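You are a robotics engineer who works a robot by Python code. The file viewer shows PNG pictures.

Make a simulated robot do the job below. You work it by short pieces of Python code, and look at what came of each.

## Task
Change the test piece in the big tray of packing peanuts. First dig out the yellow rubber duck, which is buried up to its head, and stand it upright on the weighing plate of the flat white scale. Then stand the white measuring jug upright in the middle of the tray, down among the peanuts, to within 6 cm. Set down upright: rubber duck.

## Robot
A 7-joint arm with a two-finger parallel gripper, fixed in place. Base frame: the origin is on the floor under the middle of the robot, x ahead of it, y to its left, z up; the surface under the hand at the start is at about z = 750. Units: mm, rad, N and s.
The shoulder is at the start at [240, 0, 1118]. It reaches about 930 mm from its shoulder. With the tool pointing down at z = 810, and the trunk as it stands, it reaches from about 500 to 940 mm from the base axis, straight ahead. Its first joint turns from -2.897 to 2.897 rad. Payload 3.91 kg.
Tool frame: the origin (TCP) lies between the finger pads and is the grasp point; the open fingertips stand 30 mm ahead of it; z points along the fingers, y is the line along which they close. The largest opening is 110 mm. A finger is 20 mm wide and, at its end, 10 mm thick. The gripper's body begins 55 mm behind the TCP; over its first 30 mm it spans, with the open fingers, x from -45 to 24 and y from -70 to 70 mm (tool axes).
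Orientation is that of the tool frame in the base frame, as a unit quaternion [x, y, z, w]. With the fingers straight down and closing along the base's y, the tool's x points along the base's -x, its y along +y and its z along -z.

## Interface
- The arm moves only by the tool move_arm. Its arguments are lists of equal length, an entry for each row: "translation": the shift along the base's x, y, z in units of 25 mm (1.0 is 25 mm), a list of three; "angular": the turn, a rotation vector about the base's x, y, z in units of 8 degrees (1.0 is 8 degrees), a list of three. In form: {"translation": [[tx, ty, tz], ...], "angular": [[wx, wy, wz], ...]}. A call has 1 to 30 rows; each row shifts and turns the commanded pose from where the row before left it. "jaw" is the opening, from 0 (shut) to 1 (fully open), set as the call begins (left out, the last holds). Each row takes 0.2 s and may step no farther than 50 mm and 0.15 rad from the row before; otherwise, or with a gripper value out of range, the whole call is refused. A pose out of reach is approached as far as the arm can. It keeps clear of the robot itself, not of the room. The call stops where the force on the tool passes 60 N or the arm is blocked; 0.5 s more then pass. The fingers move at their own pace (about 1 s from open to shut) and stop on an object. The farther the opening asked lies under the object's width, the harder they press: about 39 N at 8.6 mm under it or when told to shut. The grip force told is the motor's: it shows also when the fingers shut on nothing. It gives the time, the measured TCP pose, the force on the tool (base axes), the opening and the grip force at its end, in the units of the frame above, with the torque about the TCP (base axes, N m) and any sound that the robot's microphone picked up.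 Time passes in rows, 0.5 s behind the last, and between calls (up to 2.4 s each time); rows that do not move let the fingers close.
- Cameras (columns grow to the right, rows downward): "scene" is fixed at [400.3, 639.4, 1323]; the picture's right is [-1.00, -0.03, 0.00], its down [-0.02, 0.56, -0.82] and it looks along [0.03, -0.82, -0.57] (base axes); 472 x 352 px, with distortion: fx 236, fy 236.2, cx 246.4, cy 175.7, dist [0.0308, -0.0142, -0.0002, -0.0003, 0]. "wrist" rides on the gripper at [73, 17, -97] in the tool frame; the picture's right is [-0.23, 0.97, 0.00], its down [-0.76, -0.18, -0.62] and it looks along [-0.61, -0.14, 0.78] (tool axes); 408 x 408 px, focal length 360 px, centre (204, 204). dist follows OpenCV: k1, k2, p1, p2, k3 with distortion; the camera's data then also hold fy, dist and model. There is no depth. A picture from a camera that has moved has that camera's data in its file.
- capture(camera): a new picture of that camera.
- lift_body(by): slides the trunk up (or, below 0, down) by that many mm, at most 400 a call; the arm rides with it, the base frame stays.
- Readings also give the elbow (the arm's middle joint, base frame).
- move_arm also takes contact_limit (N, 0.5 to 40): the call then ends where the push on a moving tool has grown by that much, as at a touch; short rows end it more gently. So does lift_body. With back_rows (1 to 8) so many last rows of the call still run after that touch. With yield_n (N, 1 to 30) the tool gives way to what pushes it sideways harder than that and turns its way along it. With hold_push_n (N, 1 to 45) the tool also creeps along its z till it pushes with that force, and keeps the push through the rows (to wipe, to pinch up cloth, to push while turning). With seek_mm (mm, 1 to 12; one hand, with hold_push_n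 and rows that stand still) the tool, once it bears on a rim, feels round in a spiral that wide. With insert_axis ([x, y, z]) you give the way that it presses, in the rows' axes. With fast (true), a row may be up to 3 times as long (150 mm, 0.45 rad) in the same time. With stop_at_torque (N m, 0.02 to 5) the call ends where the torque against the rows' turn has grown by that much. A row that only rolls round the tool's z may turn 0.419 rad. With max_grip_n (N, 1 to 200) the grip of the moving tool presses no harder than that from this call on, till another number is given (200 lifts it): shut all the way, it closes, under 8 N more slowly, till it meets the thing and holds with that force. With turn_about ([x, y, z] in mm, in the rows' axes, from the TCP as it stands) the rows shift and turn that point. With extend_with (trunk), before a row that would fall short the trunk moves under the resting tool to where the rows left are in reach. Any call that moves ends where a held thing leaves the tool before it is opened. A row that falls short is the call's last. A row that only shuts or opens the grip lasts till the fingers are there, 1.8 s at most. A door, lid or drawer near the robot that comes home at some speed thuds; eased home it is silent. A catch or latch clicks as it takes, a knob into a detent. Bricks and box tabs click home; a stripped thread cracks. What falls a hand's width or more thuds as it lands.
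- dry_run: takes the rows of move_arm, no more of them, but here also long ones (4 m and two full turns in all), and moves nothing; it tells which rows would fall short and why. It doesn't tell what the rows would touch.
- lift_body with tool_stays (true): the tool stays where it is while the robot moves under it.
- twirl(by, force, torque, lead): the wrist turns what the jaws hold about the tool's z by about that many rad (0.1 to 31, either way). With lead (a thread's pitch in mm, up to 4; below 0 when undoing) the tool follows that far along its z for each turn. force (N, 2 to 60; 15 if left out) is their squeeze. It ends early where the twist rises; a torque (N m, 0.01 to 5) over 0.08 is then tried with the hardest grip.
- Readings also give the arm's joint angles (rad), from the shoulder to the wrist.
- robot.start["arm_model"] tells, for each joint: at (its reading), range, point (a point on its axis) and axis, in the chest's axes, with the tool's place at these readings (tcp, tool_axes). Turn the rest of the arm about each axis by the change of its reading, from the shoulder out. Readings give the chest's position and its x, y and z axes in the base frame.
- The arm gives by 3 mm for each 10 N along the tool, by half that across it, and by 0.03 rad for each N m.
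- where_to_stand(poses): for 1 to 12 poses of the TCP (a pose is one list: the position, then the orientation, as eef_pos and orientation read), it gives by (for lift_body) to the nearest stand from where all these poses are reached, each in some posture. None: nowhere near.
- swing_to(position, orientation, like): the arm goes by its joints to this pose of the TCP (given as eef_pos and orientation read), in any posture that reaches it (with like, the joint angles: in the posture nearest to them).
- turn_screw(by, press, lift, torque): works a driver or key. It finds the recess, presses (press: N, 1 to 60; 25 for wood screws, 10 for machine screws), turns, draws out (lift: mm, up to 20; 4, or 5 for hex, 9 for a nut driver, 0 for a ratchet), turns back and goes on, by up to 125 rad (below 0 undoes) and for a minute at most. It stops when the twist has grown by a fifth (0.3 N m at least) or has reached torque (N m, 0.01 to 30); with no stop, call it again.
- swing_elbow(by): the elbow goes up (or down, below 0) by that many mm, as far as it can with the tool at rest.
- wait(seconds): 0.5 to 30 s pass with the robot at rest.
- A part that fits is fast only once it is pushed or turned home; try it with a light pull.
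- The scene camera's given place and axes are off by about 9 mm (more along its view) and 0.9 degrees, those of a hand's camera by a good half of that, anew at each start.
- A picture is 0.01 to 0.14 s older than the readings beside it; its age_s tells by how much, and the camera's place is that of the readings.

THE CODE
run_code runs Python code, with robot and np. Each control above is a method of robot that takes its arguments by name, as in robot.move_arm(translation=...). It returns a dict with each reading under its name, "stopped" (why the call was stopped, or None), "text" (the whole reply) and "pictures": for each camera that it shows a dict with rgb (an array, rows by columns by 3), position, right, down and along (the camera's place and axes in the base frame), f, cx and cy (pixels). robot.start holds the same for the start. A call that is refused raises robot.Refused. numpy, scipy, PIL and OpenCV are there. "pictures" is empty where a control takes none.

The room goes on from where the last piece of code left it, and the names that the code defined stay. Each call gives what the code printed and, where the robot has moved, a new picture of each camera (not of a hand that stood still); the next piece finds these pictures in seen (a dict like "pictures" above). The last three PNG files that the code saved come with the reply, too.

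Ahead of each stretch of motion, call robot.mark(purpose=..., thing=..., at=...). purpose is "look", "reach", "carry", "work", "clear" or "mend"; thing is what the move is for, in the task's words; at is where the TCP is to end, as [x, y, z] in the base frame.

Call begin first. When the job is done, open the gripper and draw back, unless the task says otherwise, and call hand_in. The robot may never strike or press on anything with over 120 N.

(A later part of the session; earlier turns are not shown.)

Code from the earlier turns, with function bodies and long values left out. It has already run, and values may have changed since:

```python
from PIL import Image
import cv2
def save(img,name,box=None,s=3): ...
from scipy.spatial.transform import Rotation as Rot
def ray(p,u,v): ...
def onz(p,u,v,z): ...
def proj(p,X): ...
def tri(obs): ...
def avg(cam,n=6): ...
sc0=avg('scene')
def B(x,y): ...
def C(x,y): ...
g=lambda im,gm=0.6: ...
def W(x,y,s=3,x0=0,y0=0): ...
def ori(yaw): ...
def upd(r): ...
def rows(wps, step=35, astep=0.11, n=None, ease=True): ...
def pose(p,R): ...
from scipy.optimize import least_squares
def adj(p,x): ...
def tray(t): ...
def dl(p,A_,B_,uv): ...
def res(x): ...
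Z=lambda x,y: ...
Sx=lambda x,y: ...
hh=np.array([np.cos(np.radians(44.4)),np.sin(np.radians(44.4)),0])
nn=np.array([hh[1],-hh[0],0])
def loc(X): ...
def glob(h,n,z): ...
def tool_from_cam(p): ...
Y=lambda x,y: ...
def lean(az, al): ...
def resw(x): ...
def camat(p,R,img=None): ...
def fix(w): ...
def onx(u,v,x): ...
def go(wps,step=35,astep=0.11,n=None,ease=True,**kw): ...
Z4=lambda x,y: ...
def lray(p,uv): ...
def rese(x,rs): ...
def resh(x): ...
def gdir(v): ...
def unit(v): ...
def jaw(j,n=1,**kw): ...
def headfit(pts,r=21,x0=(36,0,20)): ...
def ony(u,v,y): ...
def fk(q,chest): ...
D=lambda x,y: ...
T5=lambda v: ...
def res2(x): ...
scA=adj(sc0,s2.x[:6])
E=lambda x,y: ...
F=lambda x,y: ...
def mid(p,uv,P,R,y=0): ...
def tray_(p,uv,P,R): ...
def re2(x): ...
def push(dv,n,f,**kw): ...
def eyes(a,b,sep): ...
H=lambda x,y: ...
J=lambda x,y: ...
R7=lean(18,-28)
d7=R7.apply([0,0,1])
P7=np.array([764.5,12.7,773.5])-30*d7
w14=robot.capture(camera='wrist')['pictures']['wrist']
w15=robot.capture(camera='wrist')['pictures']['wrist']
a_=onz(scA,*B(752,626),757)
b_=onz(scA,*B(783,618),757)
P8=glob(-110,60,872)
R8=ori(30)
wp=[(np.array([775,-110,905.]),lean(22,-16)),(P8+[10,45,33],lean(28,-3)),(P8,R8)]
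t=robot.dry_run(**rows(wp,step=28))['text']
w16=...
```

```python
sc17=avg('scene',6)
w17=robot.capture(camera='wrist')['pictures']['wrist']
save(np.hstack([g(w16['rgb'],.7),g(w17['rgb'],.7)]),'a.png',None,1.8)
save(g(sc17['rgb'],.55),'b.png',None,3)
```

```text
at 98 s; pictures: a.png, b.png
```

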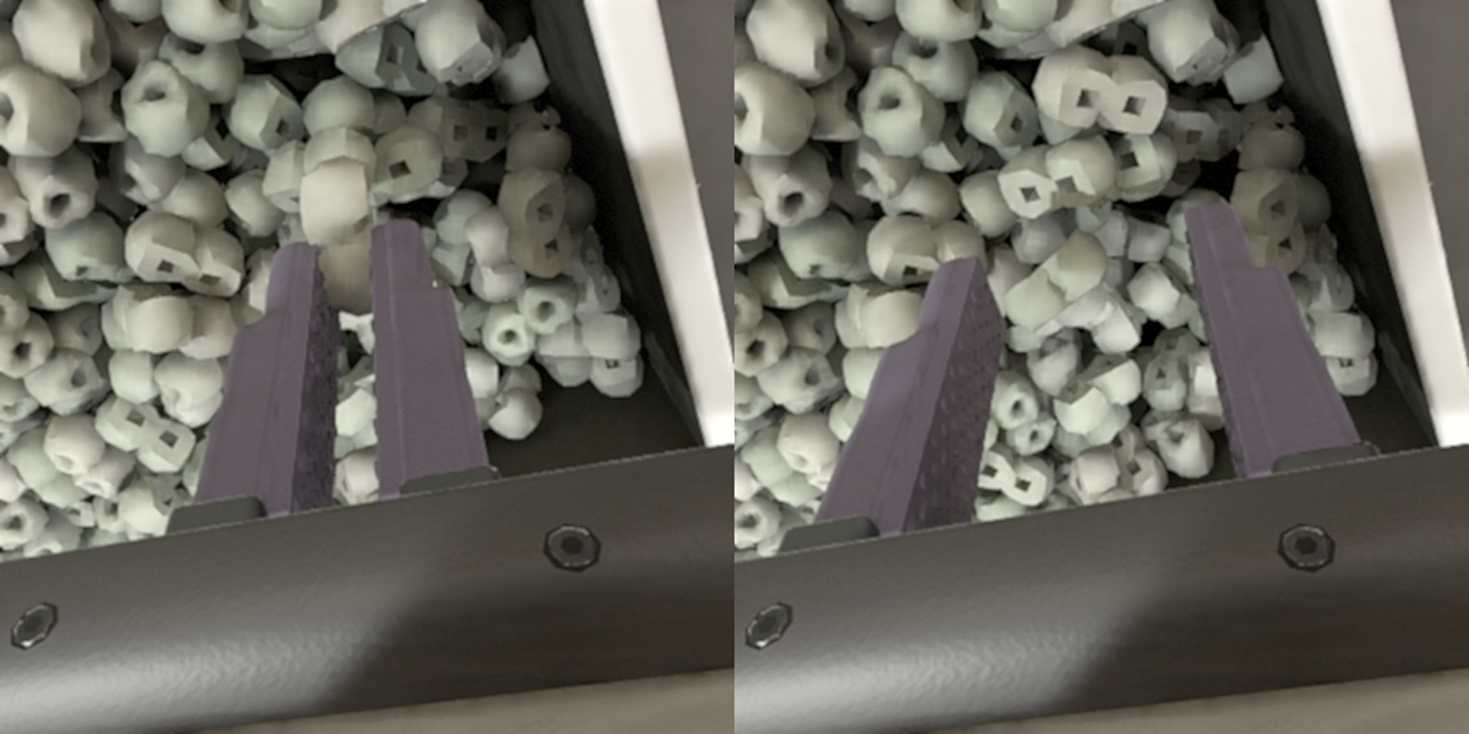

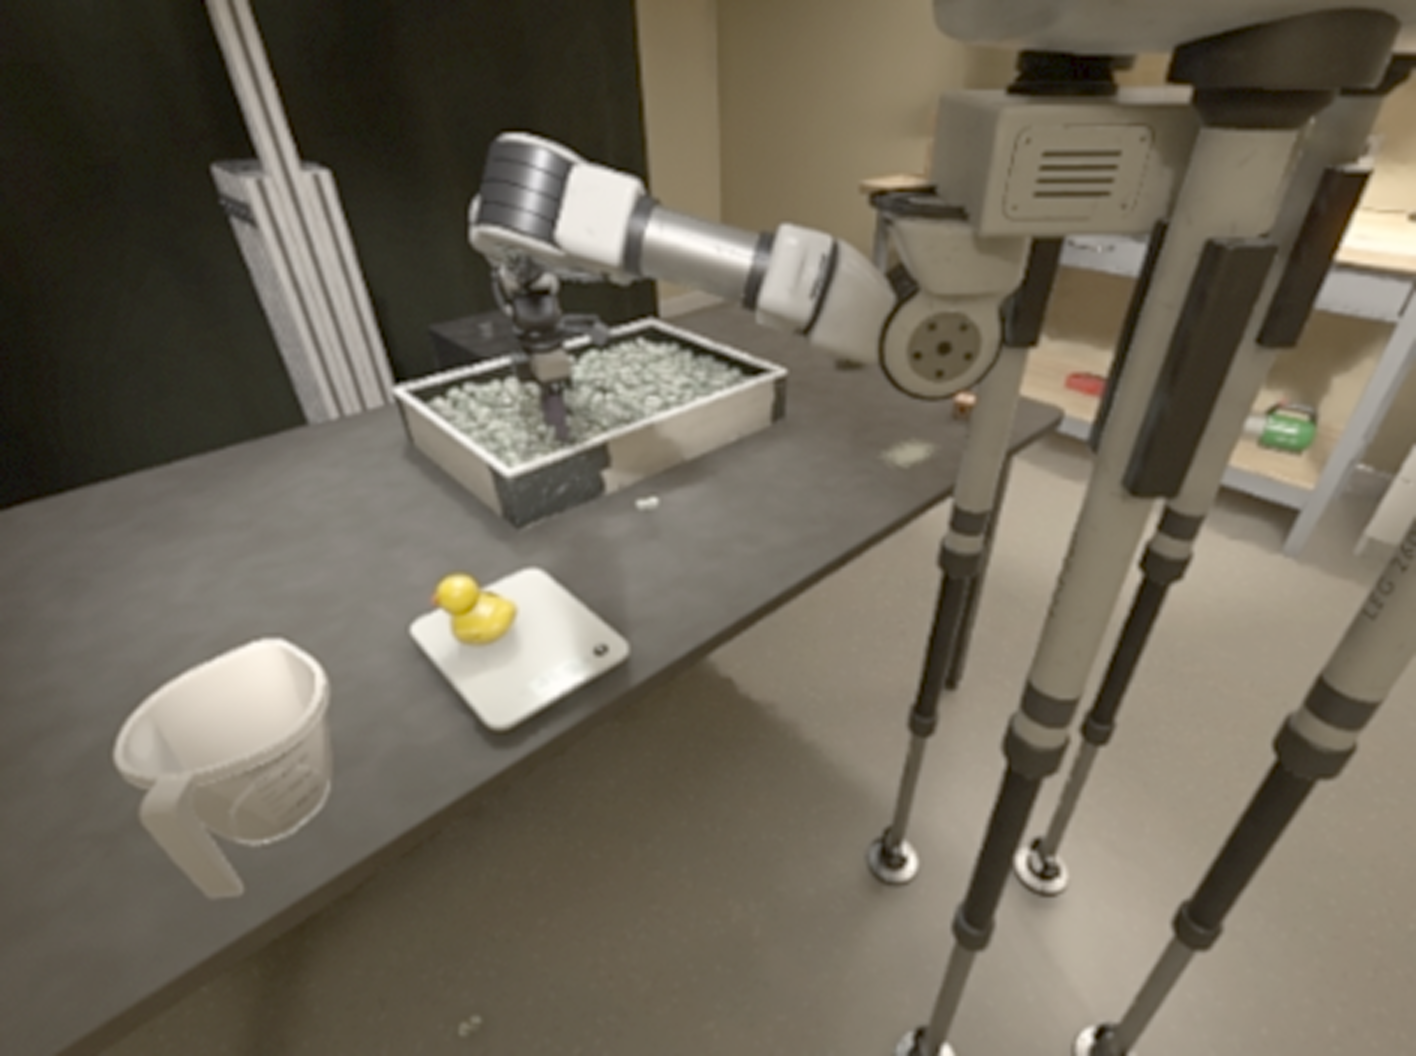

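```python
R9=Rot.from_rotvec(np.radians(-8)*hh)*ori(33);d9=R9.apply([0,0,1]);print(d9,d9@nn)
pn=np.array([559,-279,755.5]);P9=pn-30*d9
print([loc(P9+R9.apply([a,-70,-55])) for a in (-45,24)])
wp=[(P8+[-15,8,22],ori(31)),(P9+[15,-8,112],R9),(P9-45*d9,R9)]
assert d9@nn>0
robot.mark(purpose="mend",thing="packing peanut on the table",at=list(P9))
r=go(wp,step=24,jaw=36/110)
w18=robot.capture(camera='wrist')['pictures']['wrist'];save(g(w18['rgb'],.8),'a.png',None,3)
```

```text
[ 0.1  -0.1  -0.99] 0.13917310096006544
[array([-135.56,  -23.71,  850.46]), array([-203.2 ,  -37.21,  848.56])]
time: 100.4
eef_pos: [551.7, -271.1, 828.9]
orientation: [-0.282, 0.957, -0.06, 0.029]
wrist_force: [-0.5, 0.0, 0.2]
moment: [-0.01, 0.01, 0.01]
opening: 36.4
finger_force: 0.2
joint angles: [-0.29, 1.813, 1.96, 2.178, 1.716, 1.049, 0.663]
elbow: [587.4, 70.9, 1189.3]
joints allow a turn about the tool's z of: [2.269, -4.014]
trunk travel left (down, up): [-633.0, 49.0]
chest position: [139.3, -1.6, 1119.0]
chest axes: [[1.0, 0.0, 0.0], [0.0, 1.0, 0.0001], [0.0, -0.0001, 1.0]]
at 100 s; pictures: scene, wrist, a.png
```

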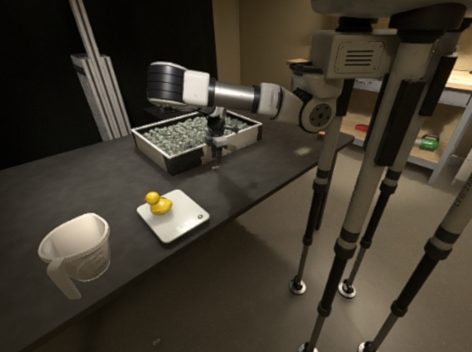

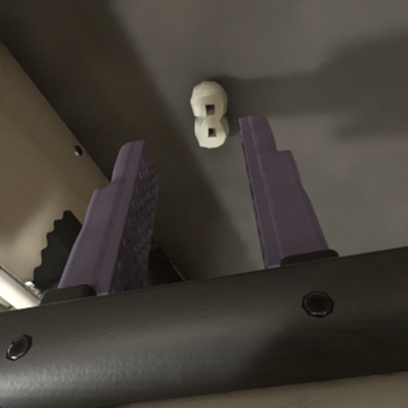

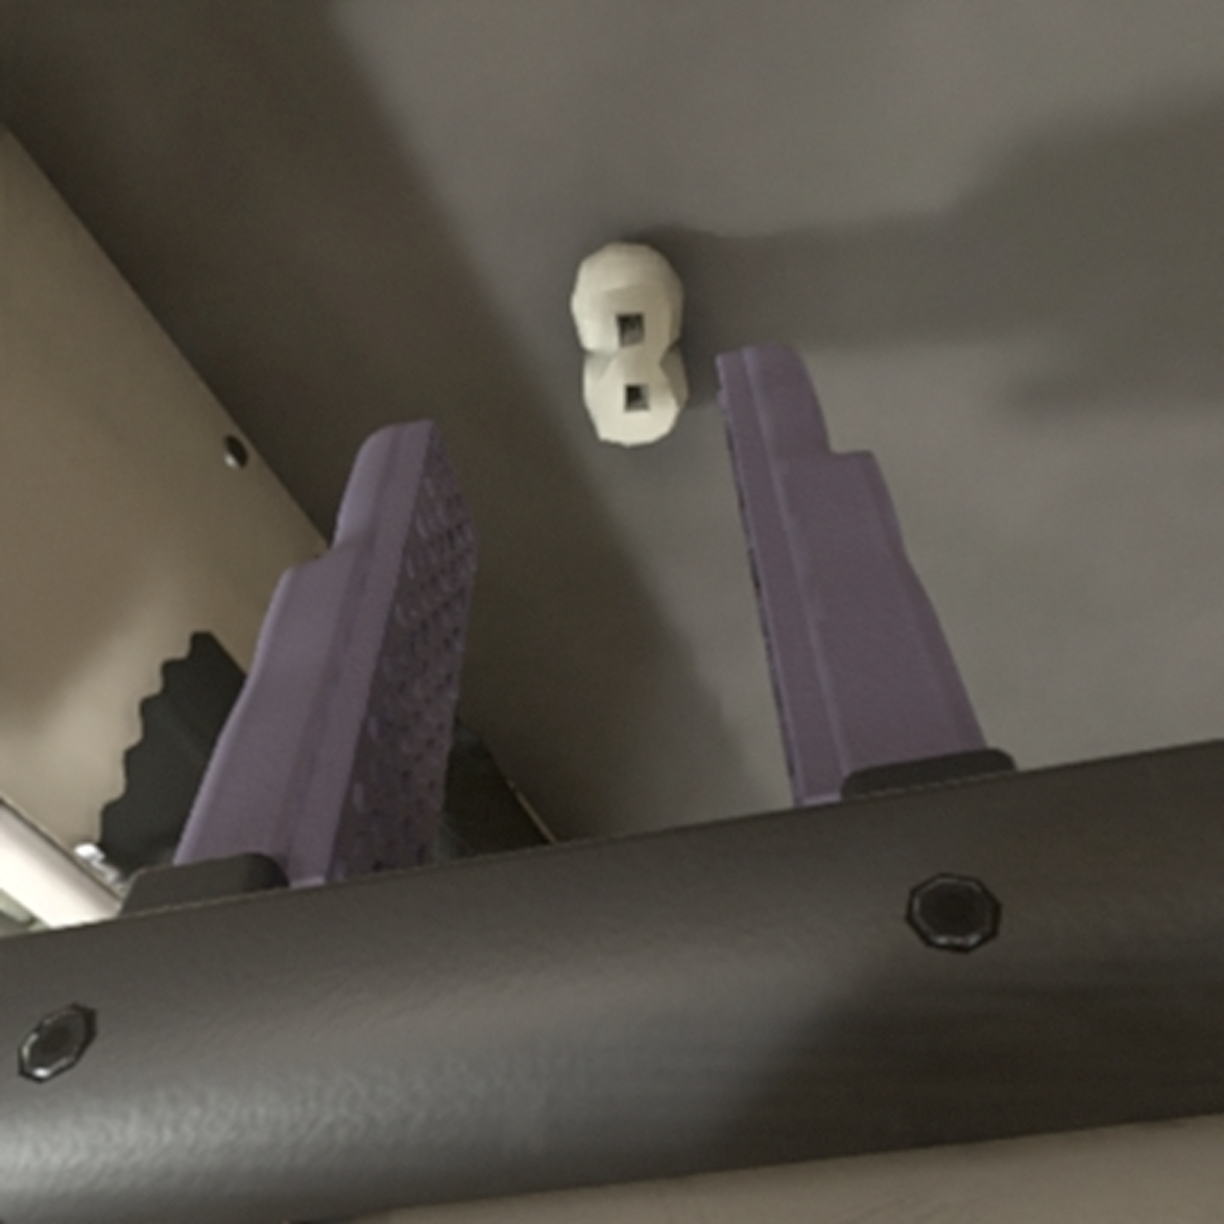

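```python
f18=fix(w18)
a_=onz(f18,*W(630,330),764);b_=onz(f18,*W(637,398),764);az=np.degrees(np.arctan2(*(b_-a_)[1::-1]));print(a_,b_,az, tri([(f18,*W(630,345)),(scA,*B(767,622))]))
R9=Rot.from_rotvec(np.radians(-7)*hh)*ori(float(np.clip(az,22,40)));d9=R9.apply([0,0,1])
pn=(a_+b_)/2;pn[2]=755;P9=pn-30*d9
print([loc(P9+R9.apply([a,-70,-55])) for a in (-45,24)])
robot.mark(purpose="mend",thing="packing peanut on the table",at=list(P9))
r=go([(P9-12*d9,R9)],step=12)
r=go([(P9,R9)],step=4,ease=False,contact_limit=4)
r=jaw(12/110,1,max_grip_n=3)
w19=robot.capture(camera='wrist')['pictures']['wrist'];save(g(w19['rgb'],.8),'a.png',None,2)
```

```text
[ 554.24 -273.45  764.  ] [ 565.21 -268.21  764.  ] 25.56471148262481 (array([ 558.27, -272.31,  761.05]), [0.0, 0.0])
[array([-139.61,  -24.15,  849.21]), array([-204.91,  -46.26,  846.5 ])]
time: 101.9
eef_pos: [557.5, -265.6, 796.0]
orientation: [-0.22, 0.974, -0.047, 0.028]
wrist_force: [0.0, 0.1, 0.8]
moment: [0.0, 0.02, 0.0]
opening: 36.4
finger_force: 0.0
joint angles: [-0.265, 1.772, 2.033, 2.136, 1.754, 1.023, 0.801]
elbow: [592.4, 62.5, 1173.0]
joints allow a turn about the tool's z of: [2.269, -4.189]
trunk travel left (down, up): [-633.0, 49.0]
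chest position: [139.3, -1.6, 1119.0]
chest axes: [[1.0, 0.0, 0.0], [0.0, 1.0, 0.0], [0.0, 0.0, 1.0]]
time: 103.1
eef_pos: [557.2, -266.7, 785.2]
orientation: [-0.22, 0.974, -0.047, 0.028]
wrist_force: [0.3, -0.4, 0.3]
moment: [0.01, 0.03, 0.02]
opening: 36.4
finger_force: 0.0
joint angles: [-0.257, 1.749, 2.056, 2.121, 1.782, 1.014, 0.794]
elbow: [594.4, 57.8, 1165.3]
joints allow a turn about the tool's z of: [2.269, -4.363]
trunk travel left (down, up): [-633.0, 49.0]
chest position: [139.3, -1.6, 1119.0]
chest axes: [[1.0, 0.0, 0.0], [0.0, 1.0, 0.0], [0.0, 0.0, 1.0]]
time: 105.1
eef_pos: [557.2, -266.7, 785.2]
orientation: [-0.22, 0.974, -0.047, 0.028]
wrist_force: [-1.0, 0.0, 0.3]
mean force: [0.14, -0.15, -0.07]
moment: [0.0, 0.01, 0.02]
opening: 12.1
finger_force: 0.3
joint angles: [-0.257, 1.749, 2.056, 2.121, 1.782, 1.014, 0.794]
elbow: [594.4, 57.8, 1165.3]
joints allow a turn about the tool's z of: [2.269, -4.363]
trunk travel left (down, up): [-633.0, 49.0]
chest position: [139.3, -1.6, 1119.0]
chest axes: [[1.0, 0.0, 0.0], [0.0, 1.0, 0.0], [0.0, 0.0, 1.0]]
at 105 s; pictures: scene, wrist, a.png
```

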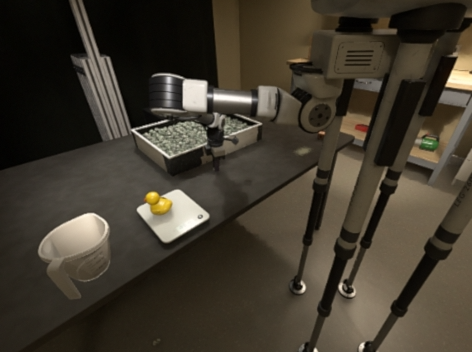

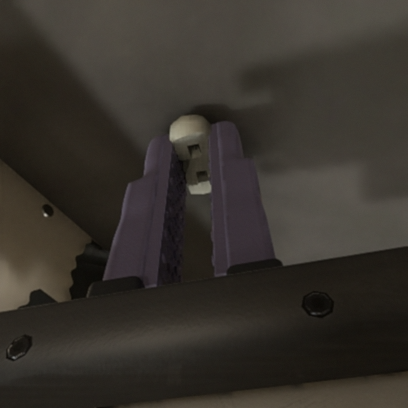

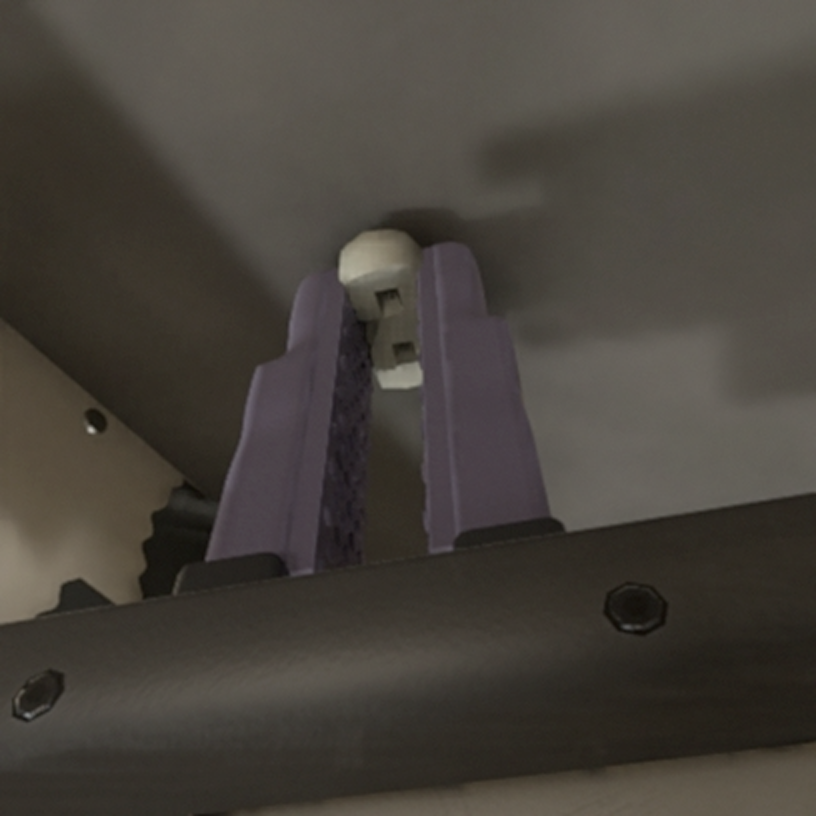

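```python
P10=glob(-110,52,874)
wp=[(P9+[3,0,100],R9),(P9+[30,-15,112],ori(26)),(P10+[-18,10,18],ori(26)),(P10,ori(26))]
robot.mark(purpose="mend",thing="packing peanut back into the tray",at=list(P10))
r=go(wp,step=24)
w20=robot.capture(camera='wrist')['pictures']['wrist'];save(g(w20['rgb'],.8),'a.png',None,2)
r=jaw(44/110,1,max_grip_n=200)
```

```text
time: 108.6
eef_pos: [697.4, -339.3, 874.7]
orientation: [-0.225, 0.974, 0.004, -0.003]
wrist_force: [0.9, 0.2, 0.5]
moment: [-0.01, 0.02, 0.0]
opening: 12.1
finger_force: 0.1
joint angles: [-0.075, 1.758, 1.88, 1.511, 1.349, 1.286, 1.316]
elbow: [596.6, -6.2, 1174.2]
joints allow a turn about the tool's z of: [1.571, -4.538]
trunk travel left (down, up): [-633.0, 49.0]
chest position: [139.3, -1.6, 1119.0]
chest axes: [[1.0, 0.0, 0.0], [0.0, 1.0, 0.0], [0.0, 0.0, 1.0]]
time: 110.0
eef_pos: [697.1, -339.2, 874.8]
orientation: [-0.225, 0.974, 0.003, -0.002]
wrist_force: [-0.2, 0.5, 0.6]
mean force: [-0.03, -0.02, 0.11]
moment: [-0.01, 0.01, -0.01]
opening: 44.1
finger_force: 0.0
joint angles: [-0.077, 1.759, 1.878, 1.513, 1.351, 1.286, 1.314]
elbow: [597.0, -5.5, 1174.4]
joints allow a turn about the tool's z of: [1.571, -4.538]
trunk travel left (down, up): [-633.0, 49.0]
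chest position: [139.3, -1.6, 1119.0]
chest axes: [[1.0, 0.0, 0.0], [0.0, 1.0, 0.0], [0.0, 0.0, 1.0]]
at 110 s; pictures: scene, wrist, a.png
```

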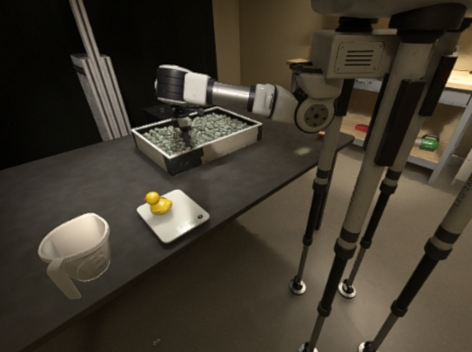

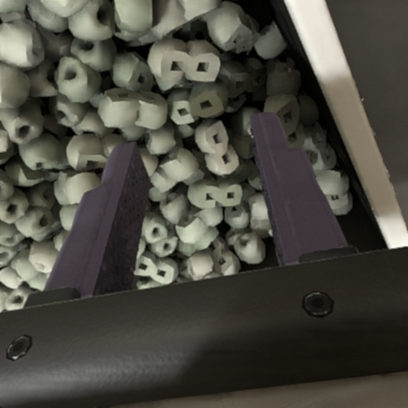

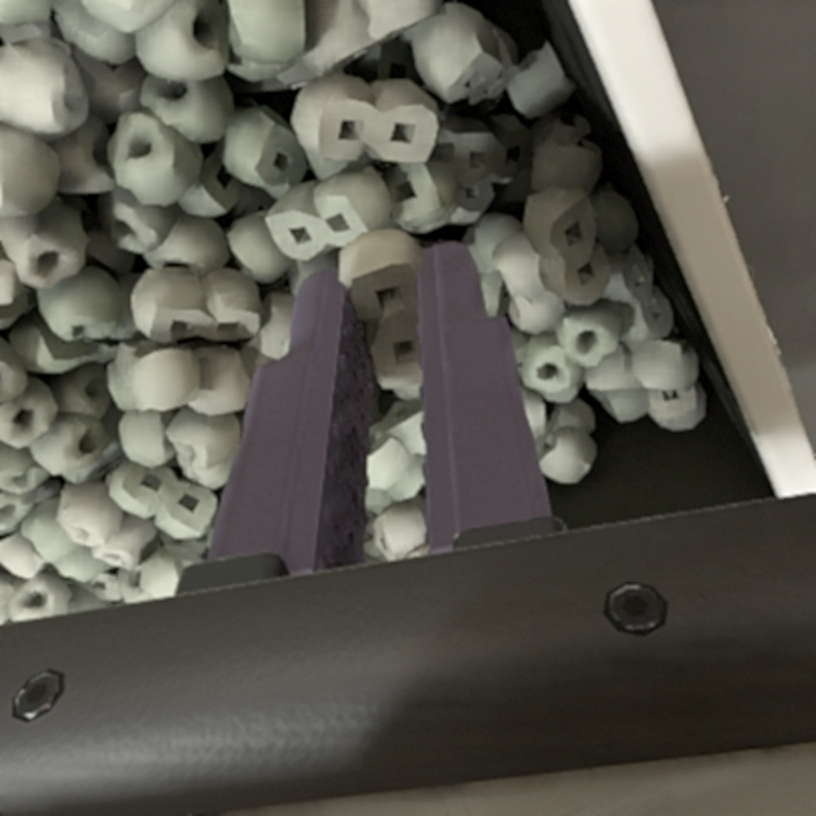

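```python
K=lambda x,y:W(x,y,10,25,200)
print('base',[onz(scA,*K(*q),752) for q in [(520,795),(600,815),(700,790),(790,725),(845,620)]])
for z in (845,855,865): print(z,[onz(scA,*K(*q),z)[:2] for q in [(130,510),(330,260),(670,127),(835,270),(700,465),(335,582)]])
P11=np.array([795,135,965.])
wp=[(P10+[8,30,35],ori(32)),(np.array([750,-90,960.]),ori(70)),(P11,ori(102))]
t=robot.dry_run(**rows(wp,step=35,astep=.12))['text'];print(t)
if t.startswith('every'):
    robot.mark(purpose="reach",thing="white measuring jug",at=[782,205,850])
    r=go(wp,step=35,astep=.12)
    w21=avg('wrist',3);save(w21['rgb'],'a.png',None,3)
```

```text
base [array([851.16, 277.23, 752.  ]), array([826.83, 282.49, 752.  ]), array([804.79, 275.05, 752.  ]), array([791.27, 255.77, 752.  ]), array([793.3 , 222.85, 752.  ])]
845 [array([921.  , 261.27]), array([929.66, 177.04]), array([866.79, 122.21]), array([788.89, 178.34]), array([788.52, 245.13]), array([856.14, 281.12])]
855 [array([910.11, 269.03]), array([918.59, 186.55]), array([857.02, 132.85]), array([780.72, 187.82]), array([780.36, 253.23]), array([846.59, 288.48])]
865 [array([899.22, 276.8 ]), array([907.52, 196.05]), array([847.24, 143.49]), array([772.56, 197.3 ]), array([772.2 , 261.33]), array([837.03, 295.84])]
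every row is in reach
time: 114.1
eef_pos: [792.7, 136.7, 963.5]
orientation: [0.778, -0.629, -0.002, 0.006]
wrist_force: [0.0, 0.8, 0.9]
moment: [0.0, -0.05, -0.04]
opening: 44.1
finger_force: 0.1
joint angles: [-0.981, 1.866, 1.761, 1.501, 1.248, 1.419, 0.895]
elbow: [460.5, 268.0, 1213.3]
joints allow a turn about the tool's z of: [2.094, -4.014]
trunk travel left (down, up): [-633.0, 49.0]
chest position: [140.0, -0.4, 1117.6]
chest axes: [[1.0, 0.0001, 0.0], [-0.0001, 1.0, 0.0001], [0.0, -0.0001, 1.0]]
at 114 s; pictures: scene, wrist, a.png
```

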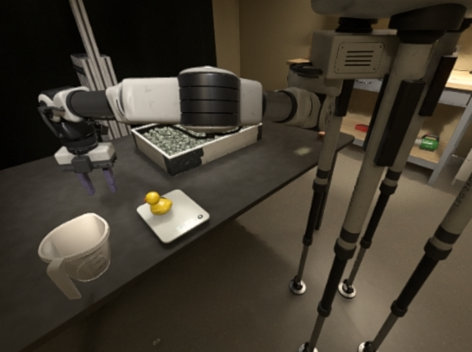

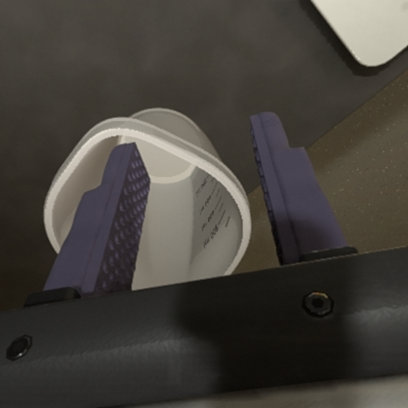

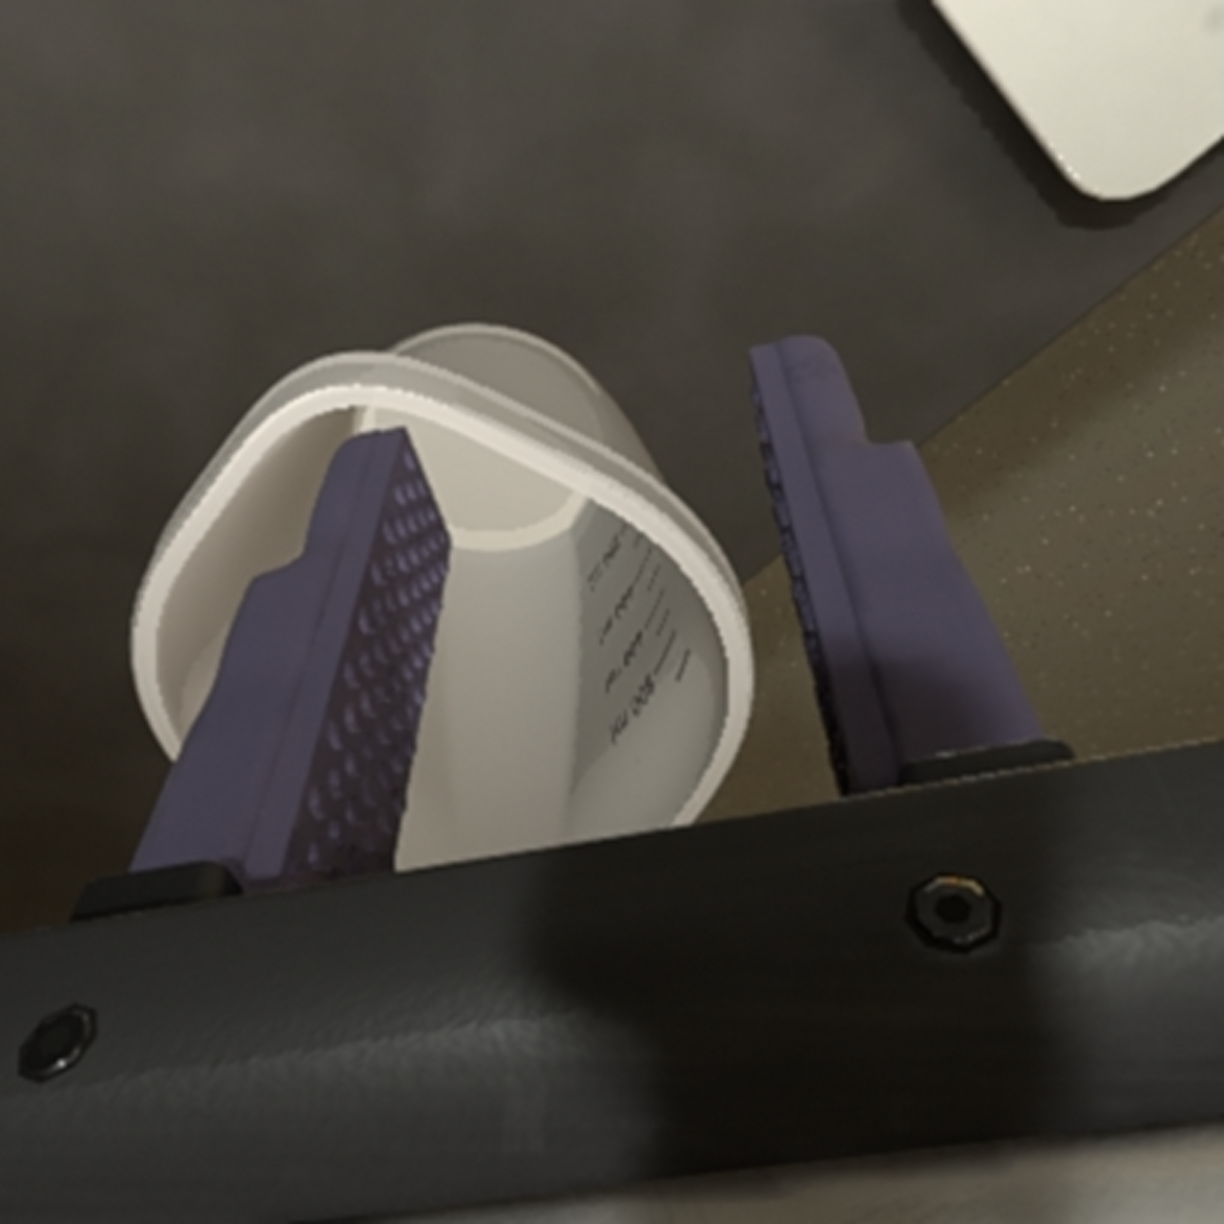

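```python
f21=fix(w21);sc21=avg('scene',4)
P_,R_=tool_from_cam(w21)
print((proj(scA,[P_+R_.apply([0,s*27,30]) for s in (1,-1)])-[25,150]+.5)*8)
save(g(sc21['rgb'],.8),'b.png',(25,150,135,305),8)
rw_=[(175,757),(143,710),(133,650),(146,585),(185,520),(235,455),(290,403),(350,384),(420,393),(500,427),(600,475),(680,538),(735,605),(754,680),(742,755),(695,822)]
rs_=[(130,510),(170,420),(250,325),(350,250),(480,185),(600,138),(670,127),(750,160),(815,215),(838,275),(820,345),(775,410),(700,465),(600,512),(480,555),(390,578),(260,598),(190,585),(145,550)]
from scipy.spatial import cKDTree
def dense(P,n=20): P=np.array(P);return np.concatenate([np.linspace(P[i],P[i+1],n) for i in range(len(P)-1)])
for z in range(845,880,3):
    A_=np.array([onz(f21,*W(*q),z)[:2] for q in rw_]);B_=dense([onz(scA,*K(*q),z)[:2] for q in rs_+rs_[:1]])
    print(z,round(cKDTree(B_).query(A_)[0].mean(),2),end='; ')
def topview(p,img,z,x0=750,y0=110,n=220,s=3):
    gx,gy=np.meshgrid(x0+np.arange(n*s)/s,y0+n-np.arange(n*s)/s)
    uv=proj(p,np.stack([gx.ravel(),gy.ravel(),np.full(gx.size,z)],1)).reshape(n*s,n*s,2).astype(np.float32)
    im=cv2.remap(img,uv[...,0],uv[...,1],cv2.INTER_CUBIC)
    for k in range(0,n,10):
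        if (x0+k)%50==0: im[:,k*s]=(255,0,0)
        if (y0+n-k)%50==0: im[k*s,:]=(255,0,0)
    return im
Image.fromarray(np.vstack([np.hstack([topview(f21,w21['rgb'],z),topview(scA,g(sc0['rgb'],.8),z)]) for z in (858,752)])).save('a.png')
```

```text
[[718.74 328.66]
 [545.38 348.16]]
845 29.04; 848 26.34; 851 23.67; 854 20.88; 857 18.03; 860 15.14; 863 12.31; 866 9.44; 869 6.47; 872 3.65; 875 1.66; 878 3.28;
at 114 s; pictures: b.png, a.png
```

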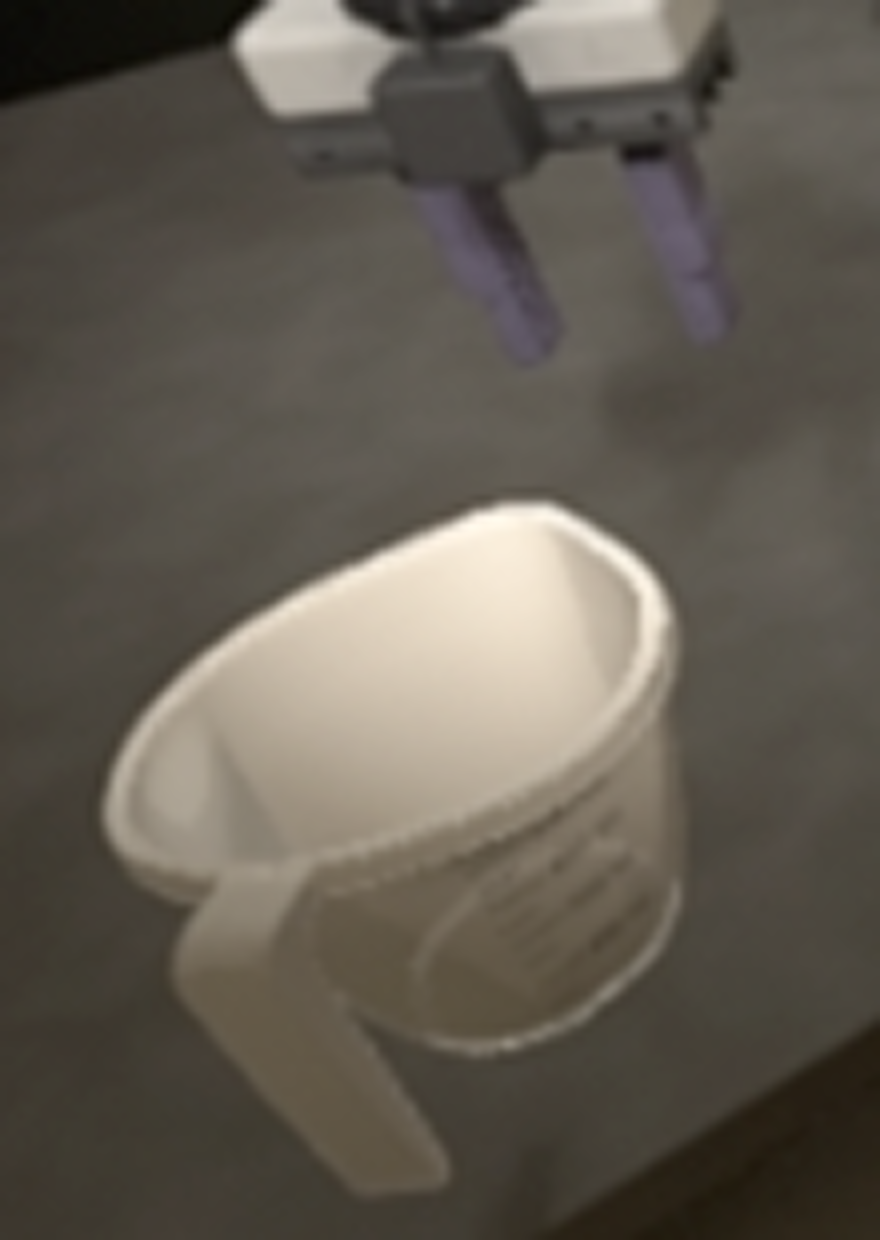

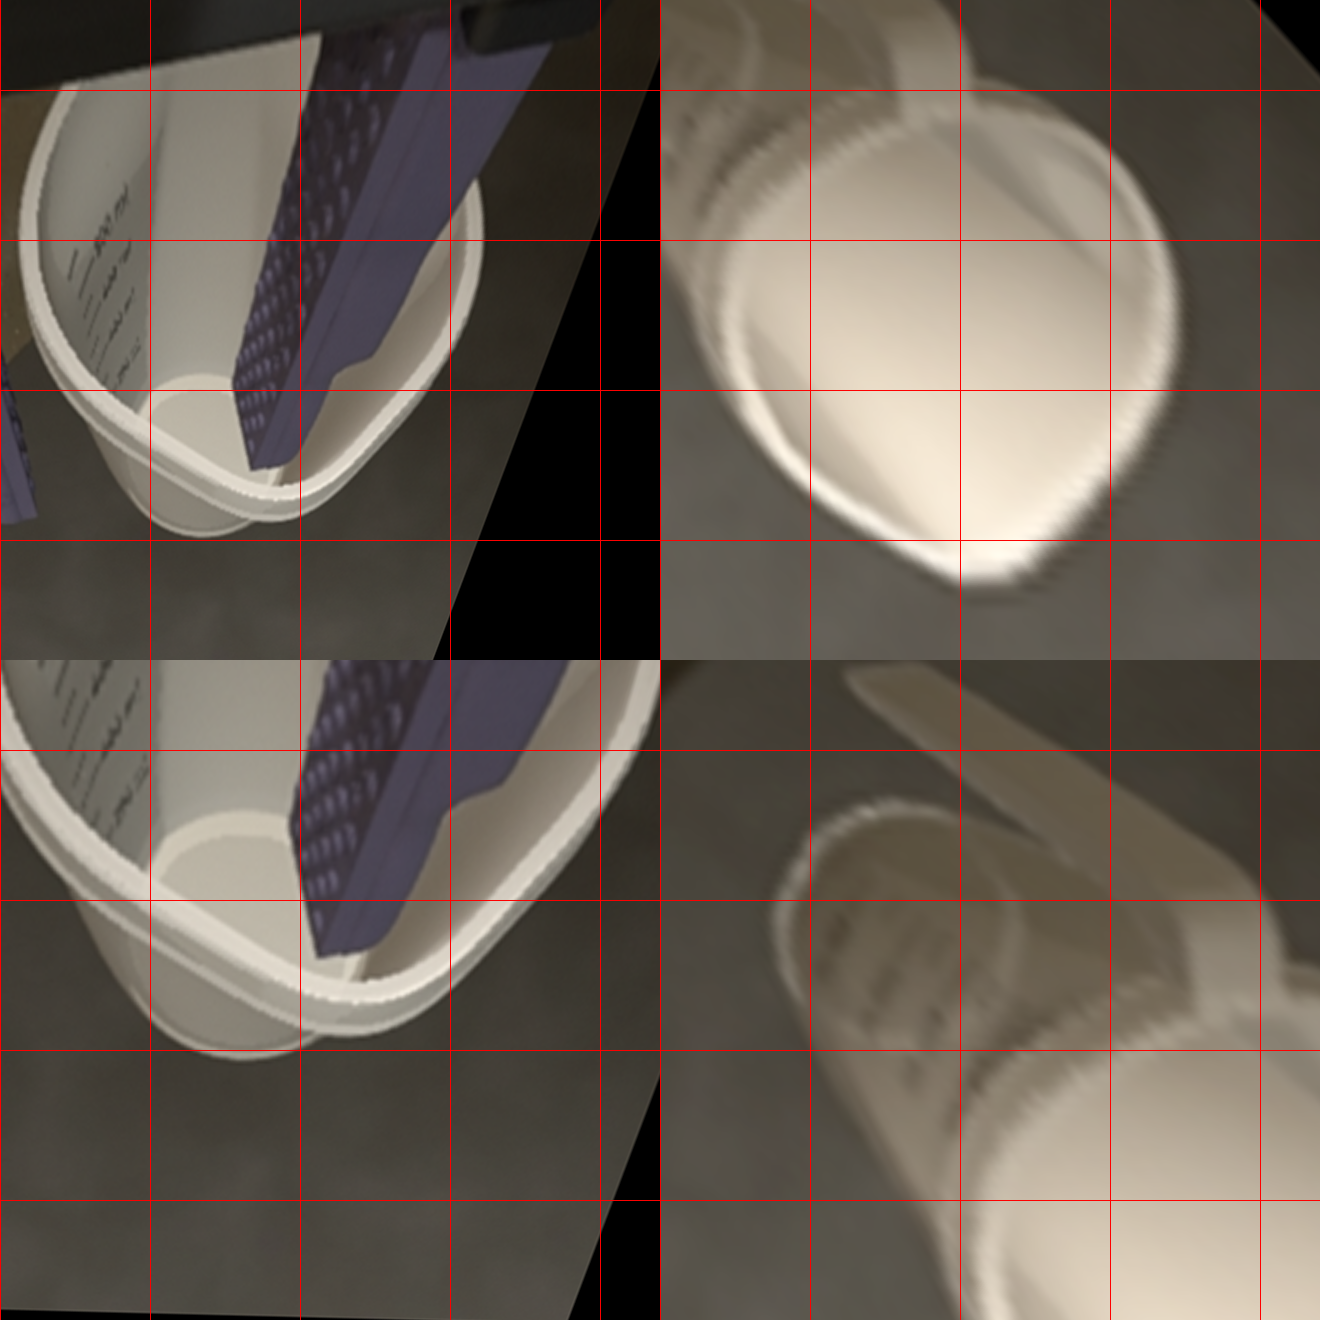

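```python
A_=np.array([onz(f21,*W(*q),875)[:2] for q in rw_[:4]+rw_[-5:]])
sc_=least_squares(lambda x:np.linalg.norm(A_-x[:2],axis=1)-x[2],[830,238,70]);print(sc_.x,sc_.fun)
Bp=np.array([onz(f21,*W(*q),751)[:2] for q in [(400,345),(440,327),(480,323),(530,335),(570,358)]])
jc=sc_.x[:2];print(np.linalg.norm(Bp-jc,axis=1))
zs=np.arange(750,876,10)
for p,pts,c in [(f21,[W(*q) for q in [(590,378),(615,405),(640,440),(660,477)]],jc),(scA,[K(*q) for q in [(856,580),(858,520),(850,450),(835,390)]],np.array([829.5,240])),(scA,[K(*q) for q in [(520,803),(470,780),(435,755)]],np.array([829.5,240]))]:
    print([round(min(np.linalg.norm(onz(p,*q,z)[:2]-c) for q in pts)) for z in zs])
rad=np.array([np.cos(np.radians(186)),np.sin(np.radians(186)),0]);tan=np.array([-rad[1],rad[0],0])
RJ=Rot.from_rotvec(np.radians(10)*tan)*ori(96);dJ=RJ.apply([0,0,1]);print(dJ);assert dJ@rad<0
PJ=np.array([jc[0],jc[1],862])+(sc_.x[2]-4.5)*rad;print(PJ)
robot.mark(purpose="reach",thing="white measuring jug",at=list(PJ))
r=go([(PJ-62*dJ,RJ)],step=25)
w22=avg('wrist',2);save(w22['rgb'],'a.png',None,3)
```

```text
[829.39 238.76  71.11] [-1.51  0.45  0.45  0.66 -0.48  0.   -0.37  0.12  0.68]
[42.52 42.07 41.51 40.44 40.26]
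[40, 43, 46, 50, 52, 55, 57, 59, 61, 65, 68, 72, 76]
[45, 45, 48, 52, 54, 57, 58, 60, 60, 63, 68, 74, 82]
[44, 47, 50, 52, 54, 58, 64, 70, 78, 86, 95, 104, 113]
[ 0.17  0.02 -0.98]
[763.15 231.8  862.  ]
time: 115.8
eef_pos: [752.4, 233.1, 921.5]
orientation: [0.74, -0.667, 0.056, -0.062]
wrist_force: [0.4, -0.1, -0.1]
moment: [0.0, 0.03, -0.01]
opening: 44.1
finger_force: 0.1
joint angles: [-1.271, 1.82, 1.777, 1.691, 1.421, 1.194, 1.075]
elbow: [376.2, 326.1, 1201.0]
joints allow a turn about the tool's z of: [1.92, -4.189]
trunk travel left (down, up): [-633.0, 49.0]
chest position: [140.0, -0.3, 1117.6]
chest axes: [[1.0, 0.0, -0.0001], [0.0, 1.0, 0.0], [0.0001, 0.0, 1.0]]
at 116 s; pictures: scene, wrist, a.png
```

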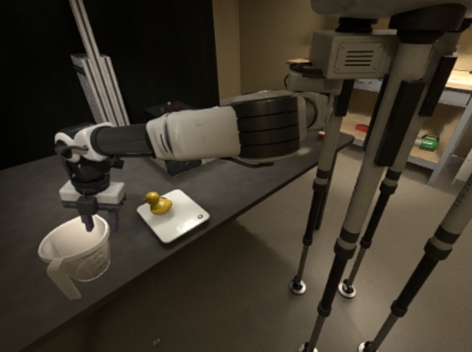

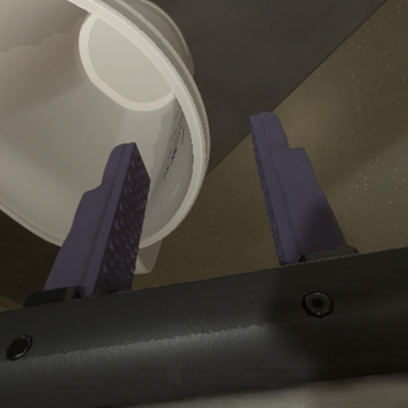

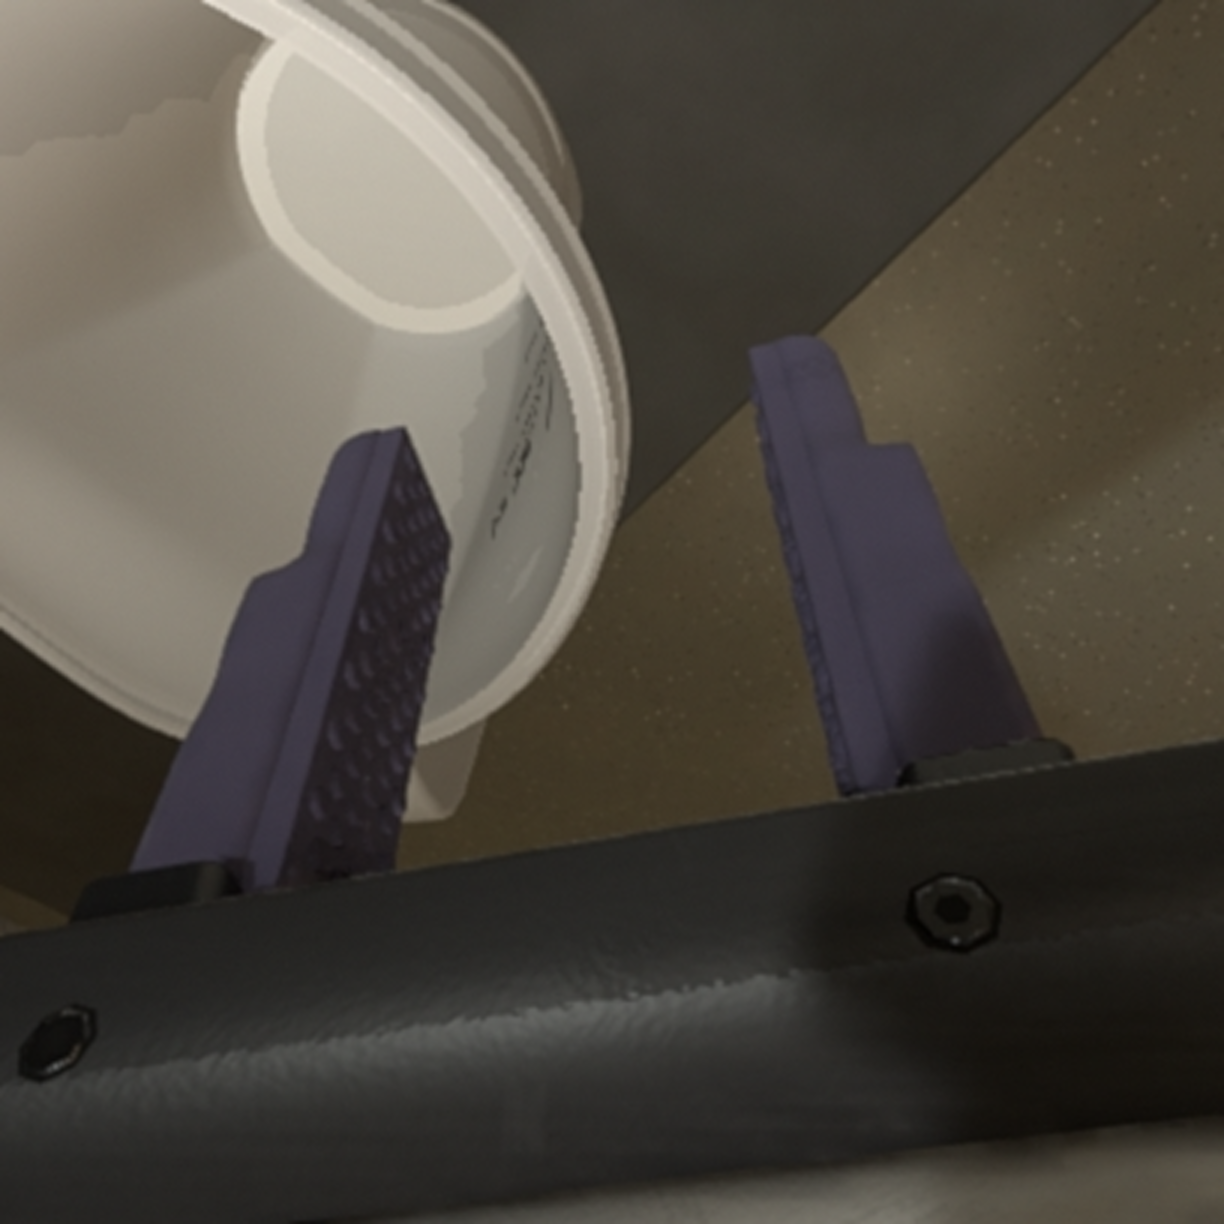

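```python
f22=fix(w22)
inn=[(440,160),(520,260),(565,370),(582,470),(572,570),(535,640),(480,690),(430,712)]
A_=np.array([onz(f22,*W(*q),875)[:2] for q in inn]);print(np.linalg.norm(A_-jc,axis=1),np.degrees(np.arctan2(*(A_-jc).T[::-1])))
fl=[(265,45),(240,100),(240,170),(270,240),(330,298),(400,330),(460,330),(520,298)]
A_=np.array([onz(f22,*W(*q),755)[:2] for q in fl]);sb=least_squares(lambda x:np.linalg.norm(A_-x[:2],axis=1)-x[2],[830,238,40]);print(sb.x)
RJ=Rot.from_rotvec(np.radians(7)*tan)*ori(96);dJ=RJ.apply([0,0,1])
PJ=np.array([jc[0],jc[1],863])+66.5*rad
robot.mark(purpose="reach",thing="white measuring jug",at=list(PJ))
r=go([(PJ,RJ)],step=12,jaw=32/110)
w23=avg('wrist',1)
r=jaw(0,2,max_grip_n=35)
w24=avg('wrist',2);save(np.hstack([w23['rgb'],w24['rgb']]),'a.png',None,2)
sc24=avg('scene',3);save(np.hstack([g(sc21['rgb'][195:310,25:130],.8),g(sc24['rgb'][195:310,25:130],.8)]),'b.png',None,7)
```

```text
[67.85 68.28 67.49 67.35 68.13 68.6  69.09 68.77] [-144.47 -157.99 -172.4   173.    155.86  140.47  125.26  114.38]
[829.02 238.88  40.56]
time: 117.8
eef_pos: [763.3, 232.4, 864.8]
orientation: [0.742, -0.667, 0.039, -0.043]
wrist_force: [-0.5, -0.8, -0.1]
moment: [0.04, -0.02, -0.03]
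opening: 32.0
finger_force: 0.2
joint angles: [-1.192, 1.733, 1.864, 1.599, 1.464, 1.173, 1.086]
elbow: [403.8, 317.6, 1163.3]
joints allow a turn about the tool's z of: [1.92, -4.363]
trunk travel left (down, up): [-633.0, 49.0]
chest position: [140.0, -0.3, 1117.6]
chest axes: [[1.0, 0.0, 0.0001], [0.0, 1.0, 0.0], [-0.0001, 0.0, 1.0]]
time: 119.6
eef_pos: [766.5, 232.0, 866.9]
orientation: [0.741, -0.668, 0.047, -0.053]
wrist_force: [1.2, -0.9, 6.6]
mean force: [0.65, -0.44, 3.41]
moment: [0.11, -0.8, -0.12]
opening: 10.5
finger_force: 34.1
joint angles: [-1.201, 1.738, 1.859, 1.613, 1.477, 1.155, 1.079]
elbow: [401.5, 320.8, 1165.3]
joints allow a turn about the tool's z of: [1.92, -4.363]
trunk travel left (down, up): [-633.0, 49.0]
chest position: [139.6, -0.6, 1117.7]
chest axes: [[1.0, 0.0, 0.0005], [0.0, 1.0, 0.0003], [-0.0005, -0.0003, 1.0]]
at 120 s; pictures: scene, wrist, a.png, b.png
```

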